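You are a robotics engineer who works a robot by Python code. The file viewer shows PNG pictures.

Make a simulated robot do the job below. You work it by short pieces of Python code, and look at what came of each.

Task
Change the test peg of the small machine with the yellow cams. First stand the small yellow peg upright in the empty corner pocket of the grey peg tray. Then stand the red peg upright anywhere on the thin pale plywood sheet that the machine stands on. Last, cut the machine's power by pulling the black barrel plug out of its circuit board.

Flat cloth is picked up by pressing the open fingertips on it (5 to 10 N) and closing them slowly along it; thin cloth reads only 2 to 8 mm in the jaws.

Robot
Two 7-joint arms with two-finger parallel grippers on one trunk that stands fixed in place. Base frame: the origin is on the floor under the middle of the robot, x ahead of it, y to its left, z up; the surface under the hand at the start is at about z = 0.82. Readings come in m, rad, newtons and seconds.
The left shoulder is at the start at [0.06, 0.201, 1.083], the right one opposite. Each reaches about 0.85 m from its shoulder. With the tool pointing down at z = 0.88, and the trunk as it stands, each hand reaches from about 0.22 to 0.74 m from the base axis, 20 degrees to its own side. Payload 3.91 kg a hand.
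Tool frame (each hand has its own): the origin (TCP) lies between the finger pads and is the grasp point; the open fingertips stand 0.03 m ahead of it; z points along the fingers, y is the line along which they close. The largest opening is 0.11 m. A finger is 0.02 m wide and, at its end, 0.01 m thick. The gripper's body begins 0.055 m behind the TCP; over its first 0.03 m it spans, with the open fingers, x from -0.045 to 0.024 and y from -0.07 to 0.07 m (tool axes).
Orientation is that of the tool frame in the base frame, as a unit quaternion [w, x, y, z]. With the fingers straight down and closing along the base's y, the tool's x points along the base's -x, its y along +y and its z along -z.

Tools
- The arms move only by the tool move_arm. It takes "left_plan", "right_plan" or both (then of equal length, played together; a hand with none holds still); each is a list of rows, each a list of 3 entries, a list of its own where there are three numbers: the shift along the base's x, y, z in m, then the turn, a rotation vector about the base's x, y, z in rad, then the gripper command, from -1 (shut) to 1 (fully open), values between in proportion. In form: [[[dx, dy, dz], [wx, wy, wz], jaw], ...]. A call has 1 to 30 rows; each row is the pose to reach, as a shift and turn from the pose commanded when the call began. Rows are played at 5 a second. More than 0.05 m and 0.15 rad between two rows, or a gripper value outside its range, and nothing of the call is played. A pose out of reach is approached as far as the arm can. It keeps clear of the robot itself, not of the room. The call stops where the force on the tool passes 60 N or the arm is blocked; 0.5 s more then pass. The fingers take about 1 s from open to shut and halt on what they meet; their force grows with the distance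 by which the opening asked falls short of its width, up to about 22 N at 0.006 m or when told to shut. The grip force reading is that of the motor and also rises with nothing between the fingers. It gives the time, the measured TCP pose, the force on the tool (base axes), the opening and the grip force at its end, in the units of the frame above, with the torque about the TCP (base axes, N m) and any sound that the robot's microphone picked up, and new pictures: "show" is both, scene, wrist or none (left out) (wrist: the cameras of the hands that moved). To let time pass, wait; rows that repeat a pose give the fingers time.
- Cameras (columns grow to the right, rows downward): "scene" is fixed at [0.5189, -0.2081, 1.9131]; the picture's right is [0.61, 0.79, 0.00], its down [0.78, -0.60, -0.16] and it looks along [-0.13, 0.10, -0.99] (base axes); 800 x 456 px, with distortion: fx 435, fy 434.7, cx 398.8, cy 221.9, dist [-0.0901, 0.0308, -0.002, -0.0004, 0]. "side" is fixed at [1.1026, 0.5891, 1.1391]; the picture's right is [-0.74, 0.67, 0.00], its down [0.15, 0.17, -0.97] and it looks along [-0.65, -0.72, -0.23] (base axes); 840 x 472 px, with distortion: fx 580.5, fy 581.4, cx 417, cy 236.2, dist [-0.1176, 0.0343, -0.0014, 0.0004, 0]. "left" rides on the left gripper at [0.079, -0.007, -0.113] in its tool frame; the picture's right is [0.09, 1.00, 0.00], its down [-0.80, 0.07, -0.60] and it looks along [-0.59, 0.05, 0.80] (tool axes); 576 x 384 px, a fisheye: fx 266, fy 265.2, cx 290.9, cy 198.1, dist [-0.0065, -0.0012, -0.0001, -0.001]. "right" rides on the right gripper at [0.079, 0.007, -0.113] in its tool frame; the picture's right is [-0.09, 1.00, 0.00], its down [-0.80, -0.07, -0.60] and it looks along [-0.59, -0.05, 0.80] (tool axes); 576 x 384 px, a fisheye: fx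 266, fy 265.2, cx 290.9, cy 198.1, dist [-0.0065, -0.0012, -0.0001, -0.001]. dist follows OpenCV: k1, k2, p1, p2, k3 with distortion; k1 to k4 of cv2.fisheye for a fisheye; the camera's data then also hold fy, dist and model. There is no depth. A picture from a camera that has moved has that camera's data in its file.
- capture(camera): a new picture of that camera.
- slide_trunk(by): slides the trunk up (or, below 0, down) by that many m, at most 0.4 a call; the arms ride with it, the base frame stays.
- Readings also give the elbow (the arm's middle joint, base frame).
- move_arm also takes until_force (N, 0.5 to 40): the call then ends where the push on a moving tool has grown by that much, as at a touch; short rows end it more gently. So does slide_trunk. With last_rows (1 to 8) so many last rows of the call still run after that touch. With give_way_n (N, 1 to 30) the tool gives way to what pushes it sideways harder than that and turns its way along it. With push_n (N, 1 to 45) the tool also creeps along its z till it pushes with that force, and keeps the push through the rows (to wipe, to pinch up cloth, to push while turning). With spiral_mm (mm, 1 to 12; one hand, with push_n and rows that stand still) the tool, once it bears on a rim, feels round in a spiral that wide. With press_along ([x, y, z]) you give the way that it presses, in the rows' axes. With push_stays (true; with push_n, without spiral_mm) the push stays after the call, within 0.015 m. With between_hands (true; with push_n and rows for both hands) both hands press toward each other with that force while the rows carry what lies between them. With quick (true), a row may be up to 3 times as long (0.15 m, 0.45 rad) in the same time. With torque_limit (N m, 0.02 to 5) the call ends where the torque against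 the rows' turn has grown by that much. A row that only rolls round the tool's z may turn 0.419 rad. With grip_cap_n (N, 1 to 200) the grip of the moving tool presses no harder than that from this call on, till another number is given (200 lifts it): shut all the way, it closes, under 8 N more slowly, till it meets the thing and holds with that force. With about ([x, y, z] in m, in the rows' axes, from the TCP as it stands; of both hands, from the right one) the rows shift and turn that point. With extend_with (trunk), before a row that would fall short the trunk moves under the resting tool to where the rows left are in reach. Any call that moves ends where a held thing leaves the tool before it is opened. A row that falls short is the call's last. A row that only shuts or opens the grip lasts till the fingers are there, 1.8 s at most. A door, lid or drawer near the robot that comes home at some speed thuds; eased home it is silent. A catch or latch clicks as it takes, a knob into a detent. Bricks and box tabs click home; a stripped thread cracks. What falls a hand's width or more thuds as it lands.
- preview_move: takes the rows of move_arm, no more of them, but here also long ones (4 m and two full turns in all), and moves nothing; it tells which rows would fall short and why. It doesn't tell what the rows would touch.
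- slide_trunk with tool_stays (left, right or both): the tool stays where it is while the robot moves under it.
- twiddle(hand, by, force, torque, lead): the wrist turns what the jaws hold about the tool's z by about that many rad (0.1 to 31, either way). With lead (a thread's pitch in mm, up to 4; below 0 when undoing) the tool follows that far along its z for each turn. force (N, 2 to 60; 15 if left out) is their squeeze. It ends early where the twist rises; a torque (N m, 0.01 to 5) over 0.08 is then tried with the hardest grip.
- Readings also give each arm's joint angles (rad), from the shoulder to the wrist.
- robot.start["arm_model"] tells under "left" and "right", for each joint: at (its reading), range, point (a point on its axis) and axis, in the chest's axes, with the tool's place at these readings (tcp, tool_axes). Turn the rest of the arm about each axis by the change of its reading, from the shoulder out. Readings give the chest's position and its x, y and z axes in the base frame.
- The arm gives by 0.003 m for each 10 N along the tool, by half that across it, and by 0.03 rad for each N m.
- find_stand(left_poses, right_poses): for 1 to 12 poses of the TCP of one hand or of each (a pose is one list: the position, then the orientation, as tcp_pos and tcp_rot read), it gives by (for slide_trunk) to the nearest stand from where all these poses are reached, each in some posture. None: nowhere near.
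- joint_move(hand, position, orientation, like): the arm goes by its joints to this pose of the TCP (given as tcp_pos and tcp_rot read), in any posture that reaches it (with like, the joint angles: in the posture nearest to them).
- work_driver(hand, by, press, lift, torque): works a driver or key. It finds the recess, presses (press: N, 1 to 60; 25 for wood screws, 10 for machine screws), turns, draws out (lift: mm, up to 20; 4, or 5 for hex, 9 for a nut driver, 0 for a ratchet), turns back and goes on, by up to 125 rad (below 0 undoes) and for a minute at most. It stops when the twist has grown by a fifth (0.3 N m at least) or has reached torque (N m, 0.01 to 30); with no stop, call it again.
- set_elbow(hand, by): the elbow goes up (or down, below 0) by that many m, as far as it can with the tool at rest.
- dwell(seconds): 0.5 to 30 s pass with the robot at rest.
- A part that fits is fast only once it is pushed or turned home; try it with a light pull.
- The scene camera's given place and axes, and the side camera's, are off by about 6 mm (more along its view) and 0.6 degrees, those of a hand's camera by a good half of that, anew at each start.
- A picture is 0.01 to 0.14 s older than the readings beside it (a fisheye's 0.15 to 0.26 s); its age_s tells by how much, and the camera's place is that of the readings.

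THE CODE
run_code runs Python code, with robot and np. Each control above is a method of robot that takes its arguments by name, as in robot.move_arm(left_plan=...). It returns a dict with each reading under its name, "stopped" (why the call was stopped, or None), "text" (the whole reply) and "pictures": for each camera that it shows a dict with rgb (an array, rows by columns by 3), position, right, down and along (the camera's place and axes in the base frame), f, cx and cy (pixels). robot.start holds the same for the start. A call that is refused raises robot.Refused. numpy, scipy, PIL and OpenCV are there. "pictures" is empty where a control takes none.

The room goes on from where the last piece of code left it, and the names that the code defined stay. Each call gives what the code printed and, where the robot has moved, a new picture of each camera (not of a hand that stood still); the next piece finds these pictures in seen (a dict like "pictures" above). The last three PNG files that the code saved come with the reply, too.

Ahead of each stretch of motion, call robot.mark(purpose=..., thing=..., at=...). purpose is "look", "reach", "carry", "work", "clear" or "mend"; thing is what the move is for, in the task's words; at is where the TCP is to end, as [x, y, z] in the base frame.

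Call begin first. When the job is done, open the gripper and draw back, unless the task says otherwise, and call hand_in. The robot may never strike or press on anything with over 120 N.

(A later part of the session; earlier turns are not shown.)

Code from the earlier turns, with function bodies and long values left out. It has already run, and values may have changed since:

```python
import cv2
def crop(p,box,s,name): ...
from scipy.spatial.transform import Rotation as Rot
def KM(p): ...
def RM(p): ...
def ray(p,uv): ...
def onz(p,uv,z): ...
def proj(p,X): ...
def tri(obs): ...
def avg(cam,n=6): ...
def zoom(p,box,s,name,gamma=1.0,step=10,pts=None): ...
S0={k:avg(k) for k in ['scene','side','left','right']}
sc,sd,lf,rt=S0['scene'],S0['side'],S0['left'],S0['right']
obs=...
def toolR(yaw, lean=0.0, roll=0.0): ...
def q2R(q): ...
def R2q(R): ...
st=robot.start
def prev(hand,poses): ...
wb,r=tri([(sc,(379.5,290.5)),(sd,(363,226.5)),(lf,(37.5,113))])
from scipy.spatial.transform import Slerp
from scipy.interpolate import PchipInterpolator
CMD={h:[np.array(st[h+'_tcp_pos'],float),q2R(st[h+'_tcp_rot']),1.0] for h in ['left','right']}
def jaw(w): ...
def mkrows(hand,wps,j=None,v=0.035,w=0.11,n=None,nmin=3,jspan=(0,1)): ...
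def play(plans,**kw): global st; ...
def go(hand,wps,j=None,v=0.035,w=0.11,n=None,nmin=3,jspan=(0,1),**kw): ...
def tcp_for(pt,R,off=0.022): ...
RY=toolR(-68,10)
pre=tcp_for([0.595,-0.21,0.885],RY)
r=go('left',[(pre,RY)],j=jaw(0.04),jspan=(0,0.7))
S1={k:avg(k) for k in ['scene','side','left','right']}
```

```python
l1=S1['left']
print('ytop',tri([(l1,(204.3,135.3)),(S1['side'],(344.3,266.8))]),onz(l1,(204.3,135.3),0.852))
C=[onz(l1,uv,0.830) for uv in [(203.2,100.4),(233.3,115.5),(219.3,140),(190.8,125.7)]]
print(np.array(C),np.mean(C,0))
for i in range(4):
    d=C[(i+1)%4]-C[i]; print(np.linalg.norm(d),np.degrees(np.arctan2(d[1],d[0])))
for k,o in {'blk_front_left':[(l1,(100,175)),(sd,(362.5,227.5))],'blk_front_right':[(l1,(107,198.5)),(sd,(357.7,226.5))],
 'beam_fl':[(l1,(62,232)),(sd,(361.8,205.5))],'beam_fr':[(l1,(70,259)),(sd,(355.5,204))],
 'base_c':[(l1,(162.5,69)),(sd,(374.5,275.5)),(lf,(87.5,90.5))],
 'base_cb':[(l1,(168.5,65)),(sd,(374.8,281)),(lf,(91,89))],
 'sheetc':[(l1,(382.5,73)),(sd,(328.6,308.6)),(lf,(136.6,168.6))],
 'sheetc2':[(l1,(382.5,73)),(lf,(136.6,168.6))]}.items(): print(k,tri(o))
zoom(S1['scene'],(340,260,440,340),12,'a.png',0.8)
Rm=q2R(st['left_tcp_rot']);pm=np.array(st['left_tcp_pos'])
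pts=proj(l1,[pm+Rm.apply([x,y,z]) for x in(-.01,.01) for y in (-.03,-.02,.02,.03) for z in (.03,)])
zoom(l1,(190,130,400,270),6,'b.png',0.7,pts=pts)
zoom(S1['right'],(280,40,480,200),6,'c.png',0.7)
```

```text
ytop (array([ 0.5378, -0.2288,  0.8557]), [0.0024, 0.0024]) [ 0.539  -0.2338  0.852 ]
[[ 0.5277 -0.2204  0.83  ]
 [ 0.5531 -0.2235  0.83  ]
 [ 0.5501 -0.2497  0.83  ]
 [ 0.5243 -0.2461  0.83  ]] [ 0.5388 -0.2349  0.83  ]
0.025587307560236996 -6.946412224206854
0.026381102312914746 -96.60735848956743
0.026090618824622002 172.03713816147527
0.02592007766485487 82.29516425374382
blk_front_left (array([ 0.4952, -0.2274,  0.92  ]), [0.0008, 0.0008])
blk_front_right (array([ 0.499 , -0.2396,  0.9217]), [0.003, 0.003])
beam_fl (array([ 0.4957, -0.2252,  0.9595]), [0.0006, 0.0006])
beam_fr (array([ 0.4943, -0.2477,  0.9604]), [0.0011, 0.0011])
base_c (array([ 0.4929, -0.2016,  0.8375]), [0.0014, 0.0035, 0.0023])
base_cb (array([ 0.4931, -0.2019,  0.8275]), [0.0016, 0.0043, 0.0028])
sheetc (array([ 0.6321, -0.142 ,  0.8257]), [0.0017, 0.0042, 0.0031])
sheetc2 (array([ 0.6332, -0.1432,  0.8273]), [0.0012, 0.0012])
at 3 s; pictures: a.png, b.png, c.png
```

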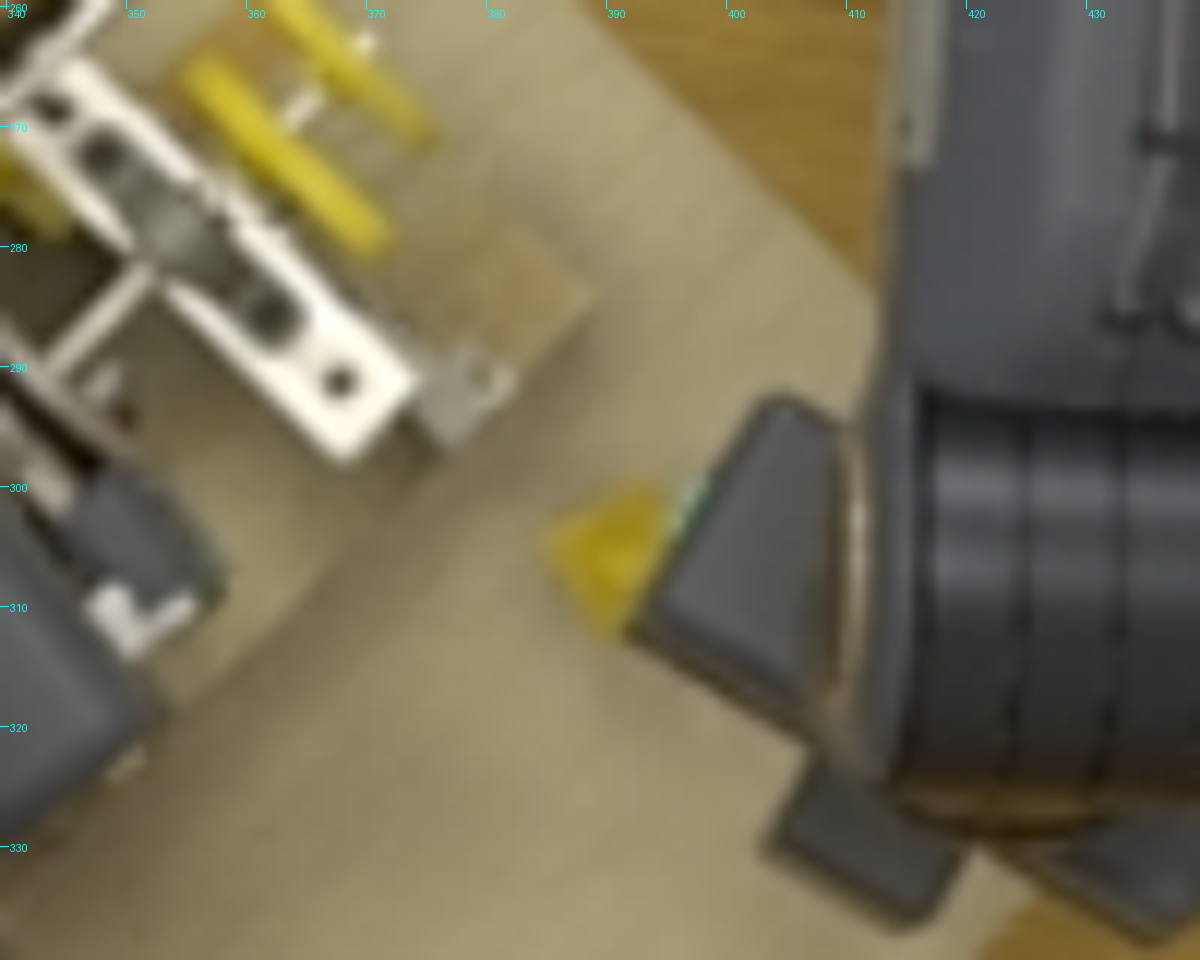

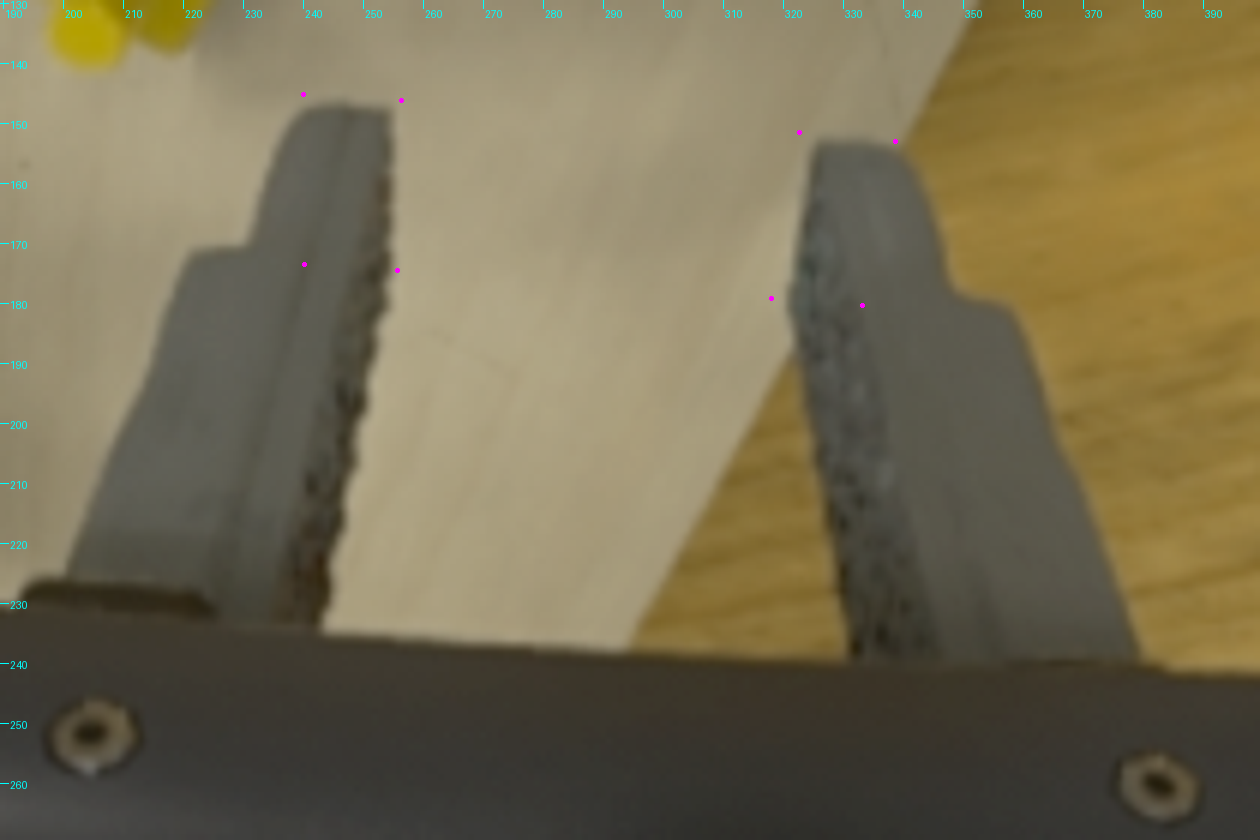

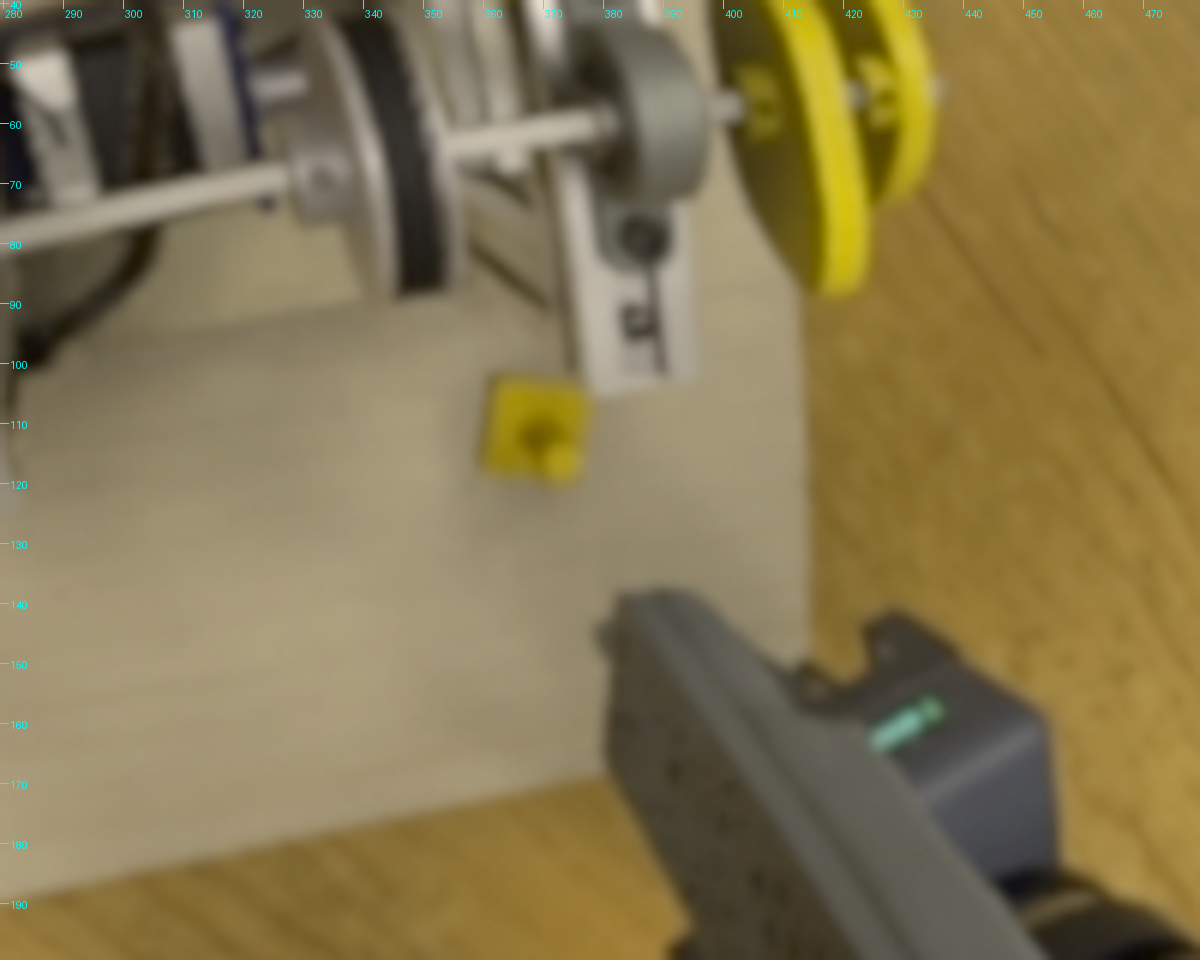

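```python
from scipy.optimize import least_squares
CAL={k:np.zeros(6) for k in ['scene','side','left','right']}; ZT=0.82
for S in (S0,S1):
    for k in S: S[k]['name']=k
def cal(p,c=None):
    c=CAL[p['name']] if c is None else c
    q=dict(p); R=RM(p); U,_,Vt=np.linalg.svd(R); R=U@Vt
    q['position']=np.array(p['position'])+R.T@c[:3]
    R2=(R.T@Rot.from_rotvec(c[3:]).as_matrix()).T
    q['right'],q['down'],q['along']=R2; return q
def ortho(p,z,x0,x1,y0,y1,res):
    xs=np.arange(x0,x1,res);ys=np.arange(y0,y1,res)
    G=np.stack(np.meshgrid(xs,ys,indexing='ij'),-1).reshape(-1,2); X=np.c_[G,np.full(len(G),z)]
    uv=proj(p,X).reshape(len(xs),len(ys),2).astype(np.float32)
    c=((X-p['position'])@RM(p).T); bad=(c[:,2]/np.linalg.norm(c,axis=1)<0.5).reshape(len(xs),len(ys))
    im=cv2.remap(p['rgb'],uv[...,0],uv[...,1],cv2.INTER_CUBIC); im[bad]=0
    return im
def plane_matches(pa,pb,res=0.001,W=22,Sr=14,sig=1.2,thr=0.72,box=(0.25,1.0,-0.7,0.4)):
    a,b=cal(pa),cal(pb)
    A=ortho(a,ZT,*box,res);B=ortho(b,ZT,*box,res)
    def wood(I):
        h=cv2.cvtColor(I,cv2.COLOR_RGB2HSV); return ((h[...,0]>10)&(h[...,0]<26)&(h[...,1]>135)&(h[...,1]<235)&(h[...,2]>35))
    def hp(I):
        g=np.log(I.astype(np.float32).mean(2)+5); return cv2.GaussianBlur(g,(0,0),sig)-cv2.GaussianBlur(g,(0,0),6)
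    ma,mb,ga,gb=wood(A),wood(B),hp(A),hp(B); out=[]
    for i in range(W+Sr,A.shape[0]-W-Sr,W):
        for j in range(W+Sr,A.shape[1]-W-Sr,W):
            if ma[i-W-4:i+W+5,j-W-4:j+W+5].mean()<0.985 or mb[i-W-6:i+W+7,j-W-6:j+W+7].mean()<0.985: continue
            m=cv2.matchTemplate(gb[i-W-Sr:i+W+Sr+1,j-W-Sr:j+W+Sr+1],ga[i-W:i+W+1,j-W:j+W+1],cv2.TM_CCOEFF_NORMED)
            y,x=np.unravel_index(m.argmax(),m.shape)
            if m[y,x]<thr or min(y,x)<1 or max(y,x)>2*Sr-1: continue
            g=np.array([m[y+1,x]-m[y-1,x],m[y,x+1]-m[y,x-1]])/2
            xy=(m[y+1,x+1]+m[y-1,x-1]-m[y+1,x-1]-m[y-1,x+1])/4
            H=np.array([[m[y+1,x]+m[y-1,x]-2*m[y,x],xy],[xy,m[y,x+1]+m[y,x-1]-2*m[y,x]]])
            if np.linalg.eigvalsh(H).max()>-0.008: continue
            d=-np.linalg.solve(H,g)+[y-Sr,x-Sr]
            Xa=[box[0]+i*res,box[2]+j*res,ZT];Xb=[Xa[0]+d[0]*res,Xa[1]+d[1]*res,ZT]
            out.append((proj(a,Xa)[0],proj(b,Xb)[0]))
    return (pa,pb,np.array([o[0] for o in out]),np.array([o[1] for o in out]))
def rays(p,uv):
    pt=np.array(uv,float).reshape(-1,1,2)
    if p['model']=='fisheye': n=cv2.fisheye.undistortPoints(pt,KM(p),np.array(p['dist'],float))[:,0]
    else: n=cv2.undistortPointsIter(pt,KM(p),np.array(p['dist'],float),None,None,(3,50,1e-10))[:,0]
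    return np.c_[n,np.ones(len(n))]@RM(p)
def onzs(p,uv,z):
    d=rays(p,uv);o=p['position'];return o+d*((z-o[2])/d[:,2])[:,None]
PM=[plane_matches(a,b) for a,b in [(l1,lf),(lf,sc),(l1,sc),(rt,sc),(rt,lf),(rt,l1),(lf,sd),(l1,sd)]]
print([len(m[2]) for m in PM])
PTS=dict(obs)
PTS['sheetc']=obs['sheetc']+[(l1,(382.5,73))]
PTS['ytop2']=[(l1,(204.3,135.3)),(sd,(344.3,266.8)),(S1['right'],(372.7,116.6)),(sc,(390.8,306.6))]
PTS['base_c']=[(l1,(162.5,69)),(sd,(374.5,275.5)),(lf,(87.5,90.5))]
PTS['blkhole']=[(l1,(96.3,179.8)),(lf,(38.2,113.3)),(sc,(379.8,291))]
PTS['screw']=[(l1,(63.5,190.5)),(lf,(27.8,105))]
PTS['knot']=[(l1,(33,96.5)),(sc,(329,252.5))]
PTS['rodL']=[(sc,(356.5,251.5)),(rt,(444,17.5))]
PTS['shaftL']=[(sc,(370.3,262.5)),(rt,(436,54)),(sd,(397,196.5))]
PTS['sheet_far']=[(sc,(360.5,405.5)),(rt,(247,196)),(sd,(221,275)),(lf,(40,185))]
def BA(zprior=(0.82,0.004),extra=None):
    global ZT
    names=list(CAL)
    def res(x):
        c={k:x[6*i:6*i+6] for i,k in enumerate(names)};z=x[-1];out=[];cache={}
        def C(p):
            if id(p) not in cache: cache[id(p)]=cal(p,c[p['name']])
            return cache[id(p)]
        for pa,pb,ua,ub in PM:
            if len(ua): out.append(((proj(C(pb),onzs(C(pa),ua,z))-ub)/0.5/max(1,(len(ua)/15)**.5)).ravel())
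        for k,o in PTS.items():
            A=np.zeros((3,3));b=np.zeros(3)
            for p,uv in o:
                q=C(p);d=ray(q,uv);w=(q['f']/np.linalg.norm(X0[k]-q['position']))**2;M=w*(np.eye(3)-np.outer(d,d));A+=M;b+=M@q['position']
            X=np.linalg.solve(A,b); XS[k]=X
            for p,uv in o: out.append((proj(C(p),X)[0]-uv)/0.6)
        for k in names:
            s=[.004,.004,.007,.007,.007,.007] if k in('scene','side') else [.002,.002,.004,.004,.004,.004]
            out.append(c[k]/s)
        out.append([(z-zprior[0])/zprior[1]])
        if extra: out.append(extra(c))
        return np.concatenate(out)
    X0={k:tri(o)[0] for k,o in PTS.items()}
    s=least_squares(res,np.r_[np.concatenate([CAL[k] for k in names]),ZT],loss='soft_l1',f_scale=1.5,x_scale=0.003)
    for i,k in enumerate(names): CAL[k]=s.x[6*i:6*i+6]; print(k,CAL[k])
    ZT=s.x[-1]; rr=res(s.x); print('ZT',ZT,'rms',np.sqrt(np.mean(rr**2)),'sd',np.sqrt(np.diag(np.linalg.inv(s.jac.T@s.jac)))[12:])
XS={}
BA()
for k in XS: print(k,XS[k])
```

```text
[1, 117, 96, 124, 76, 3, 108, 95]
scene [ 0.0023 -0.0007 -0.0005  0.0028  0.009   0.001 ]
side [-0.0012  0.0016  0.0031  0.0012 -0.0038  0.0038]
left [-0.0001 -0.0002  0.0009  0.0012  0.0024  0.0043]
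right [ 0.0018  0.0016  0.0061 -0.0028 -0.0004  0.0029]
ZT 0.8211021233085568 rms 0.15591802190218884 sd [0.0006 0.0012 0.0014 0.0014 0.0017 0.0017 0.0011 0.0013 0.0014 0.0018
 0.0021 0.0019 0.0019]
ytop [ 0.594  -0.205   0.8537]
sheetc [ 0.6338 -0.1434  0.8241]
wtop [0.6497 0.0562 0.8537]
otop [0.6775 0.1406 0.8538]
rtop [0.733  0.1402 0.8534]
btop [0.7052 0.1122 0.8531]
tr0 [0.5908 0.084  0.8294]
tr1 [0.65   0.0257 0.8295]
tr2 [0.7055 0.1995 0.8296]
tr3 [0.7637 0.1401 0.8285]
pk [0.6218 0.0844 0.8295]
ytop2 [ 0.5397 -0.2321  0.8535]
base_c [ 0.4938 -0.2032  0.8355]
blkhole [ 0.4945 -0.2303  0.9209]
screw [ 0.4774 -0.2359  0.9313]
knot [ 0.3384 -0.2762  0.8226]
rodL [ 0.401  -0.217   1.0008]
shaftL [ 0.4352 -0.2074  0.9715]
sheet_far [ 0.6825 -0.4374  0.823 ]
at 3 s; pictures: none, as the robot has not moved
```

```python
csc=cal(sc);cl1=cal(l1)
C=np.array([onz(cl1,uv,0.831) for uv in [(203.2,100.4),(233.3,115.5),(219.3,140),(190.8,125.7)]]);print(C.mean(0))
for i in range(4):
    d=C[(i+1)%4]-C[i]; print(np.linalg.norm(d),np.degrees(np.arctan2(d[1],d[0]))%90)
for a,b in [('tr0','tr2'),('tr1','tr3'),('wtop','rtop'),('tr0','tr1')]:
    d=XS[b]-XS[a];print(a,b,np.linalg.norm(d),np.degrees(np.arctan2(d[1],d[0]))%90)
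def prism(uvs,ztop,zbot,zs=None):
    Q=np.array([onz(csc,uv,ztop if zs is None else zs) for uv in uvs]);print(Q[:,:2].round(3).tolist());o=[]
    for i in range(len(Q)):
        a,b=Q[i],Q[(i+1)%len(Q)]
        for t in np.linspace(0,1,int(np.linalg.norm(a-b)/0.004)+2):
            for z in np.linspace(zbot,ztop,int((ztop-zbot)/0.005)+2): o.append([*(a+(b-a)*t)[:2],z])
    return np.array(o)
OB=np.vstack([prism([(345,263.5),(374.3,291.3),(368,298.2),(339,270)],0.958,0.835),
 prism([(377,297),(382.6,291.3),(379,287.8),(373.5,293.5)],0.922,0.908),
 prism([(356,263.5),(372.5,279),(370,281.5),(354,266)],0.995,0.945,0.972),
 prism([(363,257),(376.5,270.5),(374.5,272.5),(361,259.5)],0.98,0.935,0.96),
 prism([(356.5,251.5),(313,296)],1.005,0.998),
 prism([(389,284),(356,253),(330,280),(355,318)],0.836,0.823)])
# gripper boxes in tool frame
def gboxes(op):
    h=op/2
    return [((-.024,.024),(-.066,.066),(-.103,-.055)),((-.047,0),(-.02,.02),(-.1,-.055)),((-.04,.04),(-.04,.04),(-.17,-.1)),
     ((.03,.112),(-.025,.025),(-.15,-.1)),((-.01,.01),(h,h+.01),(0,.03)),((-.01,.01),(-h-.01,-h),(0,.03)),
     ((-.01,.01),(h,h+.016),(-.055,.008)),((-.01,.01),(-h-.016,-h),(-.055,.008)),((-.055,.055),(-.055,.055),(-.26,-.16))]
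def clear(p,R,op,O=None):
    O=OB if O is None else O
    L=R.inv().apply(O-p);out=[]
    for b in gboxes(op):
        b=np.array(b);out.append(np.linalg.norm(np.maximum(0,np.maximum(b[:,0]-L,L-b[:,1])),axis=1).min())
    return np.array(out)
YP=np.array([0.5397,-0.2325,0.843])
for yaw in(-90,-100,-110,-120,-135):
    for lean in(15,20,25,30,35):
        R=toolR(yaw,lean);p=tcp_for(YP,R);w=p-R.apply([0,0,.205])
        print(yaw,lean,clear(p,R,0.03)[:6],round(np.linalg.norm(w-[.06,.2,1.083]),3))
print(np.linalg.norm(pm-Rm.apply([0,0,.205])-[.06,.2,1.083]))
```

```text
[ 0.5396 -0.2334  0.831 ]
0.025279110127691524 82.86767125882673
0.0260012180548738 83.3061409294059
0.025763483542911685 81.82493000396863
0.025533153726771812 82.23681335198981
tr0 tr2 0.16276219889453053 45.197822928043756
tr1 tr3 0.16132236462338514 45.15090633981133
wtop rtop 0.11839217839527223 45.238315099471706
tr0 tr1 0.0830721782591114 45.39912375024751
[[0.402, -0.254], [0.489, -0.239], [0.493, -0.259], [0.405, -0.272]]
[[0.502, -0.243], [0.499, -0.225], [0.488, -0.227], [0.491, -0.245]]
[[0.418, -0.234], [0.466, -0.226], [0.467, -0.233], [0.419, -0.241]]
[[0.414, -0.213], [0.456, -0.208], [0.457, -0.214], [0.416, -0.22]]
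[[0.402, -0.217], [0.421, -0.344]]
[[0.493, -0.204], [0.382, -0.222], [0.397, -0.313], [0.508, -0.32]]
-90 15 [0.     0.0183 0.0165 0.0637 0.0561 0.0165] 0.608
-90 20 [0.0003 0.0191 0.0201 0.0695 0.0561 0.0166] 0.597
-90 25 [0.0038 0.0202 0.0273 0.0757 0.0562 0.0168] 0.587
-90 30 [0.0106 0.0211 0.0361 0.0821 0.0562 0.017 ] 0.578
-90 35 [0.0175 0.0221 0.0453 0.0888 0.0563 0.0172] 0.57
-100 15 [0.0007 0.0164 0.0178 0.0699 0.0536 0.0155] 0.617
-100 20 [0.0041 0.0178 0.0251 0.0761 0.0535 0.0155] 0.609
-100 25 [0.0108 0.0201 0.0341 0.0826 0.0535 0.0157] 0.602
-100 30 [0.0177 0.0224 0.0438 0.0892 0.0535 0.0159] 0.595
-100 35 [0.0246 0.0244 0.0537 0.096  0.0536 0.0163] 0.59
-110 15 [0.0042 0.0138 0.0217 0.0761 0.0507 0.0154] 0.627
-110 20 [0.011  0.0162 0.0311 0.0826 0.0506 0.0153] 0.622
-110 25 [0.0179 0.0199 0.0411 0.0893 0.0505 0.0154] 0.617
-110 30 [0.0248 0.0233 0.0512 0.0961 0.0505 0.0156] 0.614
-110 35 [0.0317 0.0266 0.0614 0.1029 0.0506 0.0159] 0.612
-120 15 [0.0109 0.0111 0.0273 0.082  0.0476 0.0159] 0.637
-120 20 [0.0179 0.0156 0.0376 0.0888 0.0474 0.0159] 0.635
-120 25 [0.0249 0.0202 0.0479 0.0957 0.0473 0.016 ] 0.634
-120 30 [0.0318 0.0247 0.0583 0.1026 0.0472 0.0161] 0.634
-120 35 [0.0386 0.0293 0.0675 0.1095 0.0473 0.0164] 0.634
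-135 15 [0.0204 0.0102 0.0359 0.0901 0.0426 0.0184] 0.652
-135 20 [0.0274 0.0159 0.0465 0.0973 0.0424 0.0182] 0.655
-135 25 [0.0344 0.0218 0.0571 0.1044 0.0422 0.0181] 0.659
-135 30 [0.0413 0.0277 0.0677 0.1115 0.0422 0.0182] 0.663
-135 35 [0.0481 0.0341 0.075  0.1185 0.0422 0.0185] 0.668
0.640939021052969
at 3 s; pictures: none, as the robot has not moved
```

```python
RY=toolR(-110,26); YP=np.array([0.5396,-0.2330,0.8455])
pre=tcp_for(YP+[0.002,0.006,0.027],RY)
rows=mkrows('left',[(pre,RY)],j=jaw(0.034))
p0,R0,_=CMD['left']
print([round(float(clear(p0+np.array(r_[0]),Rot.from_rotvec(r_[1])*R0,0.036).min()),3) for r_ in rows])
t=robot.preview_move(left_plan=rows)['text'];print(t)
ok=min(clear(p0+np.array(r_[0]),Rot.from_rotvec(r_[1])*R0,0.036).min() for r_ in rows)>0.015
if ok and 'every row' in t:
    robot.mark(purpose='reach',thing='small yellow peg',at=[float(x) for x in tcp_for(YP,RY)])
    r=play({'left':rows})
    l2=avg('left');l2['name']='left'
    def pegpts(c,ang,z0=0.823,h=0.013):
        R=Rot.from_euler('z',ang,degrees=True)
        return np.array([np.r_[c[:2],z0+0.008]+R.apply([a*h,b*h,0]) for a,b in[(1,1),(1,-1),(-1,-1),(-1,1)]]+[np.r_[c[:2],z0+0.03]])
    zoom(l2,(230,90,350,200),10,'a.png',0.8,pts=proj(cal(l2),pegpts(YP,-7.5)))
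```

```text
[0.042, 0.037, 0.03, 0.026, 0.027, 0.027, 0.022, 0.019, 0.018]
every row is in reach
left cmd [ 0.5449 -0.2179  0.8923] rot err [ 0.0013  0.0051 -0.0008]
time: 6.4
left_tcp_pos: [0.5442, -0.2172, 0.8918]
left_tcp_rot: [0.127, 0.798, 0.559, -0.186]
left_ft_force: [0.3, -0.9, 0.4]
left_ft_torque: [0.01, -0.01, -0.01]
left_opening: 0.0342
left_finger_force: 0.1
left_joint angles: [-0.394, 1.477, 0.475, 0.686, -0.368, 1.129, -1.244]
left_elbow: [0.3702, 0.0912, 1.1567]
right_tcp_pos: [0.4887, -0.3458, 1.0898]
right_tcp_rot: [-0.001, 0.0, 1.0, 0.001]
right_ft_force: [-0.1, 0.0, -0.6]
right_ft_torque: [0.03, 0.02, 0.0]
right_opening: 0.1102
right_finger_force: 0.1
right_joint angles: [-0.304, 0.44, -0.649, 1.403, -0.079, 1.279, -0.267]
right_elbow: [0.2, -0.2677, 1.3863]
left joints allow a turn about the tool's z of: [1.92, -4.538]
trunk travel left (down, up): [-0.527, 0.063]
chest position: [0.0017, -0.0014, 1.0836]
chest axes: [[1.0, 0.0, -0.0024], [0.0, 1.0, 0.0011], [0.0024, -0.0011, 1.0]]
at 6 s; pictures: scene, left, side, a.png
```

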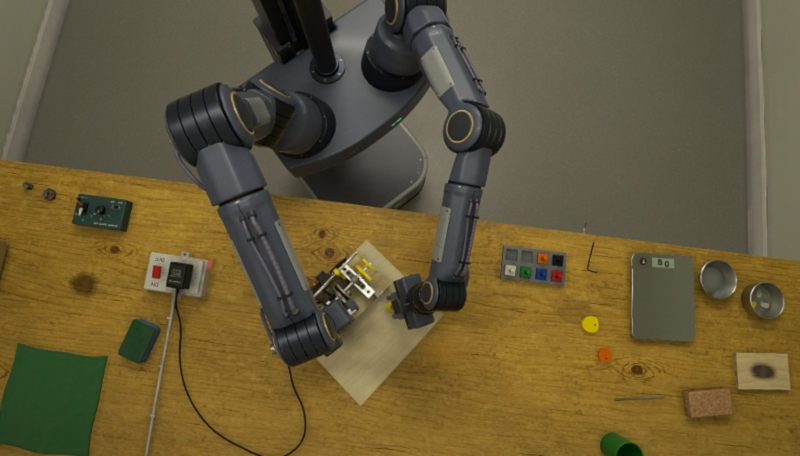

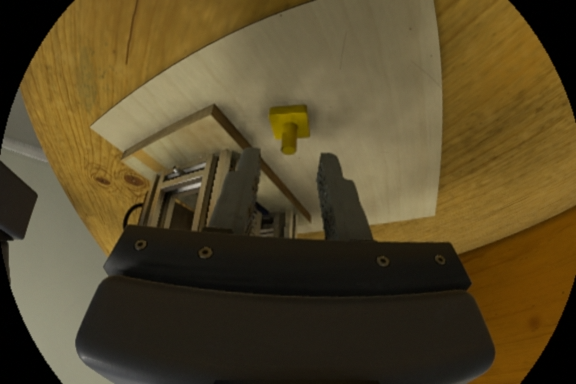

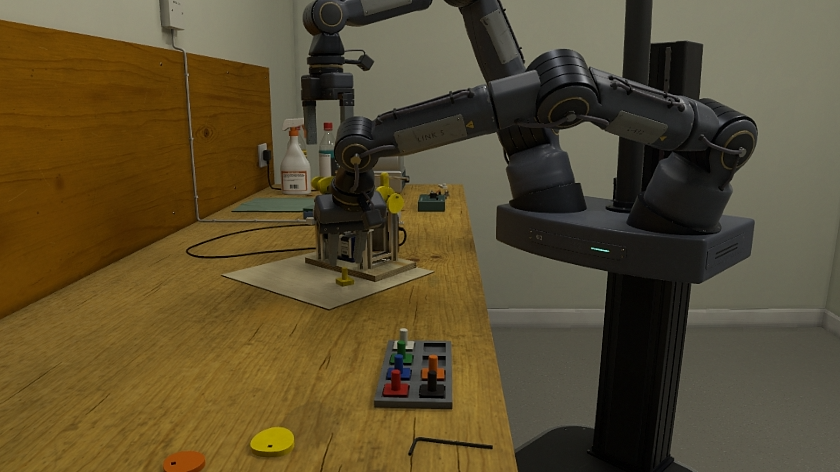

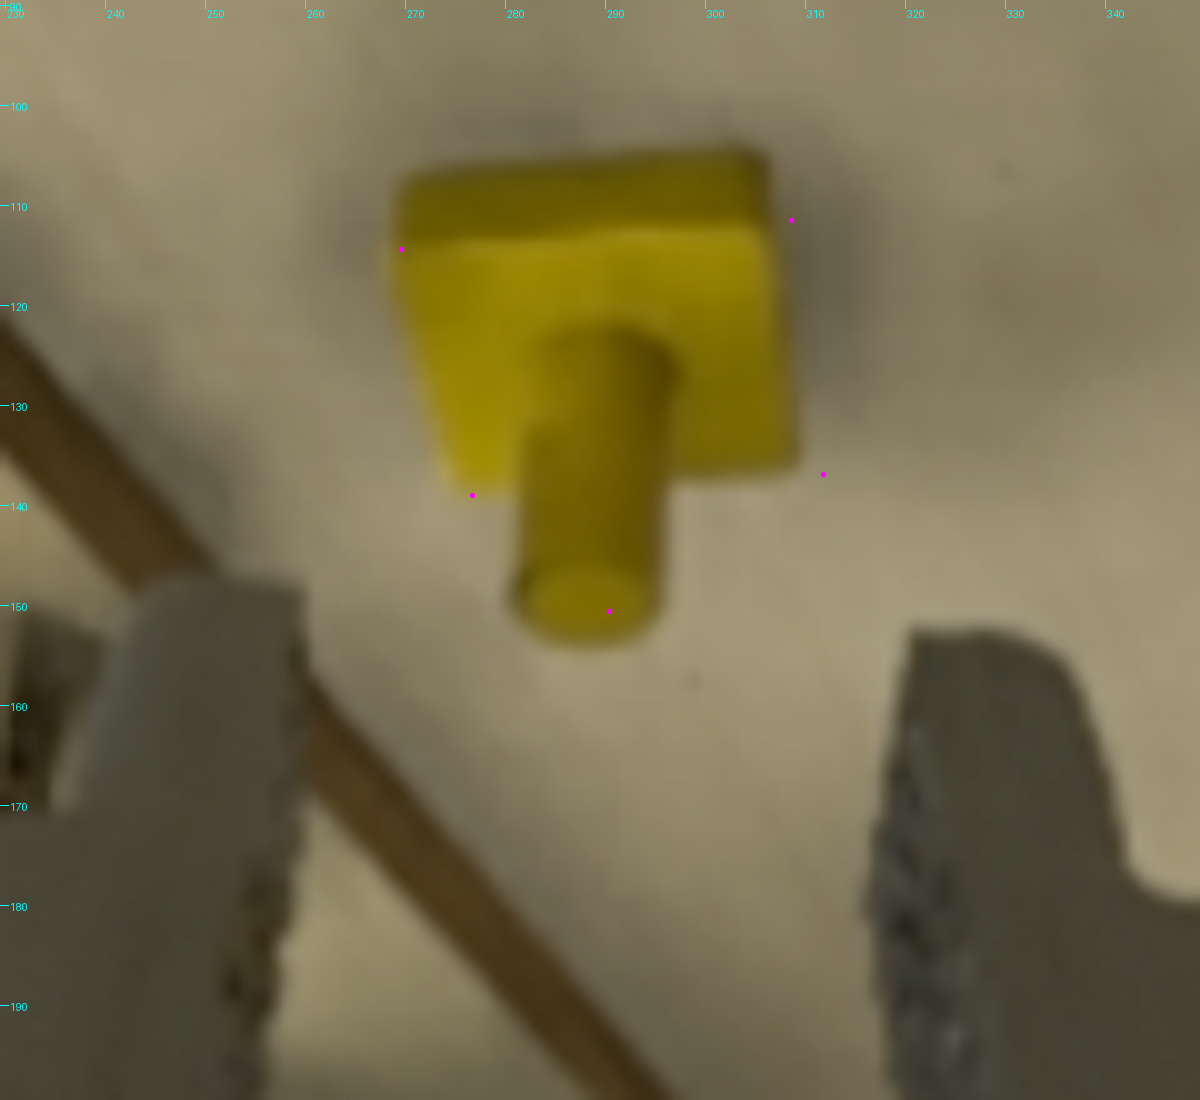

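```python
PTS['ytop2'].append((l2,(288.0,150.2)))
PM+= [plane_matches(l2,lf),plane_matches(l2,sc),plane_matches(l2,rt)]
PM[0]=plane_matches(l1,lf,thr=0.6)
print([len(m[2]) for m in PM])
T2=(np.array(st['left_tcp_pos']),q2R(st['left_tcp_rot']))
def extra(c):
    q=cal(l2,c['left']); u=proj(q,T2[0]+T2[1].apply([0.01,0,0.03]))[0]
    return (u-[290.1,150.0])/[0.5,1.5]
BA(extra=extra); print(extra(CAL))
for k in ['ytop2','pk','rtop','wtop','sheetc']: print(k,XS[k])
print(onz(cal(l2),(288,150.2),XS['ytop2'][2]))
C=np.array([onz(cal(l2),uv,XS['ytop2'][2]-0.022) for uv in [(267.5,114),(306.6,111.5),(309.6,136.8),(274.3,139)]]);print(C.mean(0))
for i in range(4):
    d=C[(i+1)%4]-C[i]; print(np.linalg.norm(d),np.degrees(np.arctan2(d[1],d[0]))%90)
```

```text
[1, 117, 96, 124, 76, 3, 108, 95, 108, 63, 22]
scene [0.0014 0.0011 0.0017 0.0049 0.01   0.0032]
side [-0.003   0.002   0.0043  0.0004 -0.0012  0.0043]
left [-0.0002 -0.0021  0.0023 -0.0011  0.0013  0.0063]
right [ 0.0029  0.0002  0.0072 -0.0019 -0.0017  0.0044]
ZT 0.8200203119250219 rms 0.18808281875658145 sd [0.0003 0.0008 0.0006 0.0008 0.0011 0.0009 0.0009 0.001  0.0009 0.0016
 0.0018 0.0012 0.0009]
[-0.8645 -0.0814]
ytop2 [ 0.5389 -0.2312  0.8524]
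pk [0.6215 0.0841 0.8285]
rtop [0.7328 0.1397 0.8525]
wtop [0.6492 0.0558 0.8526]
sheetc [ 0.6332 -0.1435  0.8231]
[ 0.5383 -0.2311  0.8524]
[ 0.5382 -0.2317  0.8304]
0.025743573339736224 81.27548240754332
0.025614001505060924 81.78903285001266
0.025914714314333197 82.3658769321921
0.026106201456068033 81.4140367342553
at 6 s; pictures: none, as the robot has not moved
```

```python
YP=np.array([0.5385,-0.2315,0.8452])
g=tcp_for(YP,RY)+[0.0004,-0.0003,0.0003]
robot.mark(purpose='reach',thing='small yellow peg',at=[float(x) for x in g])
r=go('left',[(g,RY)],n=5,until_force=6)
if not r['stopped']:
    r=play({'left':[[[0,0,0],[0,0,0],-1.0]]})
l3=avg('left');l3['name']='left';T3=(np.array(st['left_tcp_pos']),q2R(st['left_tcp_rot']))
zoom(l3,(230,110,350,220),10,'a.png',0.7,pts=proj(cal(l3),pegpts(YP,-8.2,0.8224)))
zoom(avg('side'),(310,230,390,300),13,'b.png',0.7)
```

```text
left cmd [ 0.5422 -0.2227  0.8653] rot err [ 0.0013  0.0051 -0.0008]
time: 8.1
left_tcp_pos: [0.5401, -0.2223, 0.8655]
left_tcp_rot: [0.127, 0.798, 0.559, -0.186]
left_ft_force: [0.3, 0.7, -1.0]
left_ft_torque: [-0.04, -0.03, -0.01]
left_opening: 0.0342
left_finger_force: 0.0
left_joint angles: [-0.391, 1.517, 0.468, 0.689, -0.374, 1.084, -1.251]
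left_elbow: [0.3716, 0.0908, 1.1443]
right_tcp_pos: [0.4887, -0.3458, 1.0898]
right_tcp_rot: [-0.001, 0.0, 1.0, 0.001]
right_ft_force: [0.0, -0.5, 0.3]
right_ft_torque: [0.0, -0.03, 0.0]
right_opening: 0.1102
right_finger_force: 0.0
right_joint angles: [-0.304, 0.44, -0.649, 1.403, -0.079, 1.279, -0.267]
right_elbow: [0.2, -0.2677, 1.3863]
left joints allow a turn about the tool's z of: [1.92, -4.538]
trunk travel left (down, up): [-0.527, 0.063]
chest position: [0.0018, -0.0014, 1.0836]
chest axes: [[1.0, 0.0, -0.0025], [0.0, 1.0, 0.0011], [0.0025, -0.0011, 1.0]]
left cmd [ 0.5422 -0.2227  0.8653] rot err [-0.0043 -0.0012 -0.0007]
time: 8.9
left_tcp_pos: [0.5402, -0.2218, 0.8656]
left_tcp_rot: [0.131, 0.798, 0.558, -0.185]
left_ft_force: [0.2, 0.7, 0.7]
left_mean force: [0.15, 0.03, 0.11]
left_ft_torque: [-0.02, 0.01, 0.01]
left_opening: 0.0091
left_finger_force: 22.2
left_joint angles: [-0.387, 1.511, 0.468, 0.703, -0.374, 1.072, -1.253]
left_elbow: [0.3707, 0.086, 1.1428]
right_tcp_pos: [0.4887, -0.3458, 1.0898]
right_tcp_rot: [-0.001, 0.0, 1.0, 0.001]
right_ft_force: [-0.3, 0.3, -0.2]
right_mean force: [-0.09, 0.0, 0.04]
right_ft_torque: [0.02, -0.01, 0.0]
right_opening: 0.1102
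right_finger_force: 0.1
right_joint angles: [-0.304, 0.44, -0.649, 1.403, -0.079, 1.279, -0.267]
right_elbow: [0.2, -0.2677, 1.3863]
left joints allow a turn about the tool's z of: [1.92, -4.538]
trunk travel left (down, up): [-0.527, 0.063]
chest position: [0.0017, -0.0014, 1.0836]
chest axes: [[1.0, 0.0, -0.0024], [0.0, 1.0, 0.0011], [0.0024, -0.0011, 1.0]]
at 9 s; pictures: scene, left, side, a.png, b.png
```

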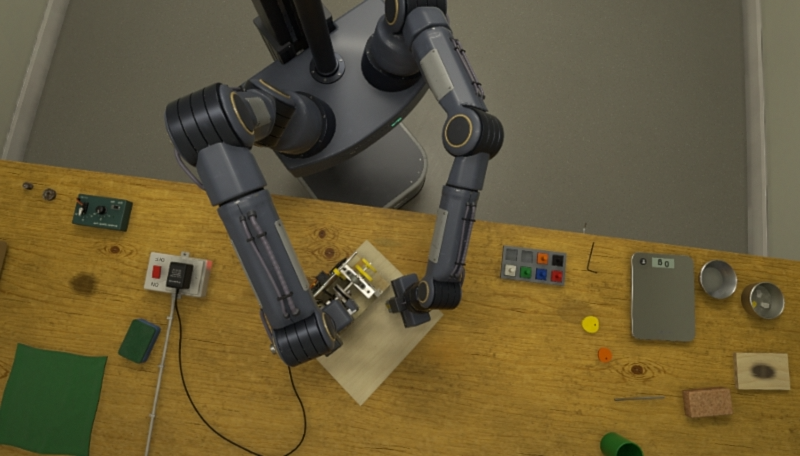

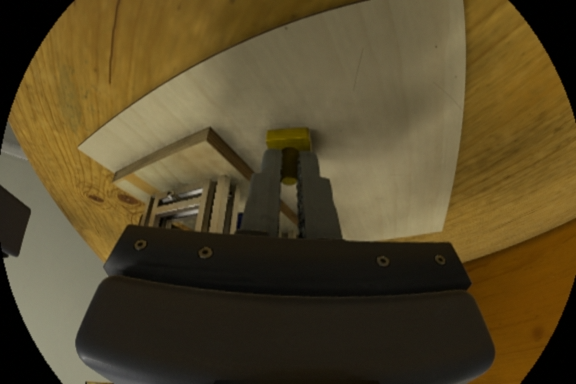

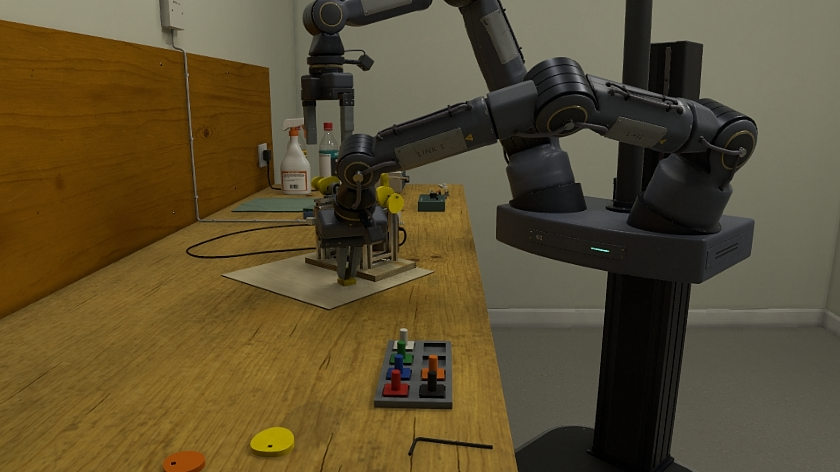

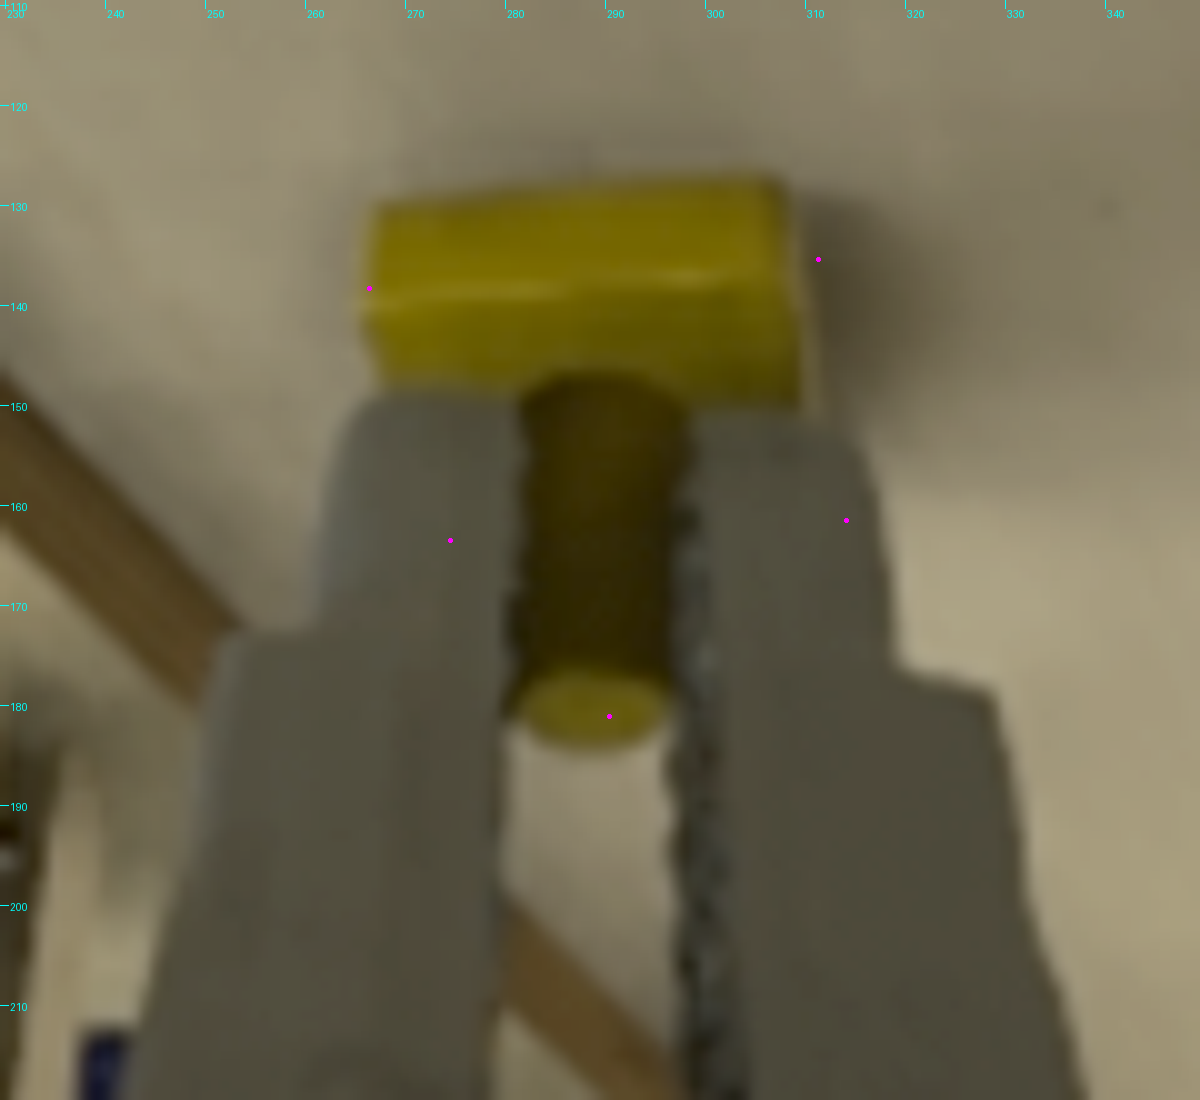

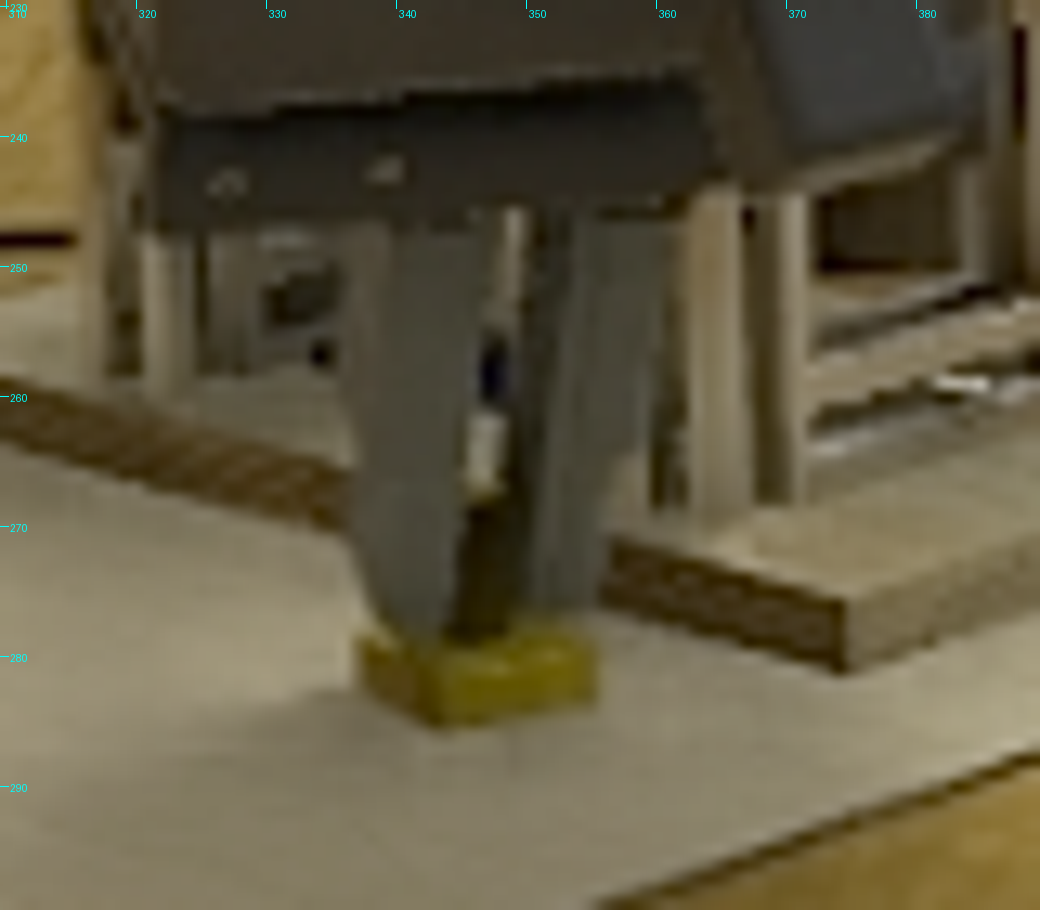

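```python
c=onz(cal(l3),(288.6,180.7),0.8524);print(c)
a,b=[onz(cal(l3),uv,0.8304) for uv in [(270,138.9),(303,137.0)]];print(np.degrees(np.arctan2(*(b-a)[[1,0]])))
a,b=[onz(cal(l3),uv,0.8226) for uv in [(270,129.2),(304,126.6)]];print(np.degrees(np.arctan2(*(b-a)[[1,0]])))
foot_t=T3[1].inv().apply(np.r_[c[:2],0.8224]-T3[0]);print(foot_t)
RP=Rot.from_euler('z',53.4,degrees=True)*T3[1]
PK=np.array([0.6215,0.0841,0.8225])
end=PK+[0,0,0.024]-RP.apply(foot_t)
p0=CMD['left'][0]
wps=[(p0+[0.006,0.014,0.03],RY),(p0+[0.025,0.08,0.05],toolR(-104,26)),(end+[-0.012,-0.04,0.02],toolR(-62,26)),(end,RP)]
rows=mkrows('left',wps,v=0.03)
t=robot.preview_move(left_plan=rows)['text'];print(t,len(rows))
print([round(float(clear(p0+np.array(r_[0]),Rot.from_rotvec(r_[1])*RY,0.01).min()),3) for r_ in rows])
if 'every row' in t:
    robot.mark(purpose='carry',thing='small yellow peg',at=[float(x) for x in PK-RP.apply(foot_t)])
    r=play({'left':rows})
    l4=avg('left');l4['name']='left';T4=(np.array(st['left_tcp_pos']),q2R(st['left_tcp_rot']))
    zoom(l4,(220,80,380,200),8,'a.png',0.7,pts=proj(cal(l4),np.vstack([pegpts(PK,45.2,0.8205,0.0145)[:4],XS['wtop'],XS['tr0'],XS['tr1']])))
    s4=avg('side');s4['name']='side'
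    zoom(s4,(385,290,475,375),12,'b.png',0.7)
```

```text
[ 0.5376 -0.2308  0.8524]
-8.873597806843627
-7.615179694438052
[0.0107 0.0005 0.0429]
every row is in reach 15
[0.023, 0.029, 0.035, 0.055, 0.08, 0.105, 0.13, 0.154, 0.18, 0.204, 0.226, 0.249, 0.269, 0.281, 0.285]
left cmd [0.6158 0.0916 0.8897] rot err [-0.0038  0.0019 -0.0051]
time: 12.8
left_tcp_pos: [0.6132, 0.0925, 0.8914]
left_tcp_rot: [0.2, 0.464, 0.856, -0.109]
left_ft_force: [-0.6, 0.2, 0.0]
left_ft_torque: [-0.03, 0.0, -0.02]
left_opening: 0.009
left_finger_force: 22.0
left_joint angles: [0.093, 0.969, 0.248, 1.375, -0.311, 0.581, -0.773]
left_elbow: [0.3367, 0.2909, 1.2554]
right_tcp_pos: [0.4887, -0.345, 1.0901]
right_tcp_rot: [-0.001, 0.0, 1.0, 0.001]
right_ft_force: [0.6, 0.2, -0.4]
right_ft_torque: [-0.04, -0.02, 0.0]
right_opening: 0.1102
right_finger_force: 0.0
right_joint angles: [-0.302, 0.44, -0.649, 1.405, -0.077, 1.278, -0.269]
right_elbow: [0.1954, -0.266, 1.386]
left joints allow a turn about the tool's z of: [2.618, -4.712]
trunk travel left (down, up): [-0.527, 0.063]
chest position: [0.003, -0.001, 1.0837]
chest axes: [[1.0, 0.0, -0.0024], [0.0, 1.0, 0.0003], [0.0024, -0.0003, 1.0]]
at 13 s; pictures: scene, left, side, a.png, b.png
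```

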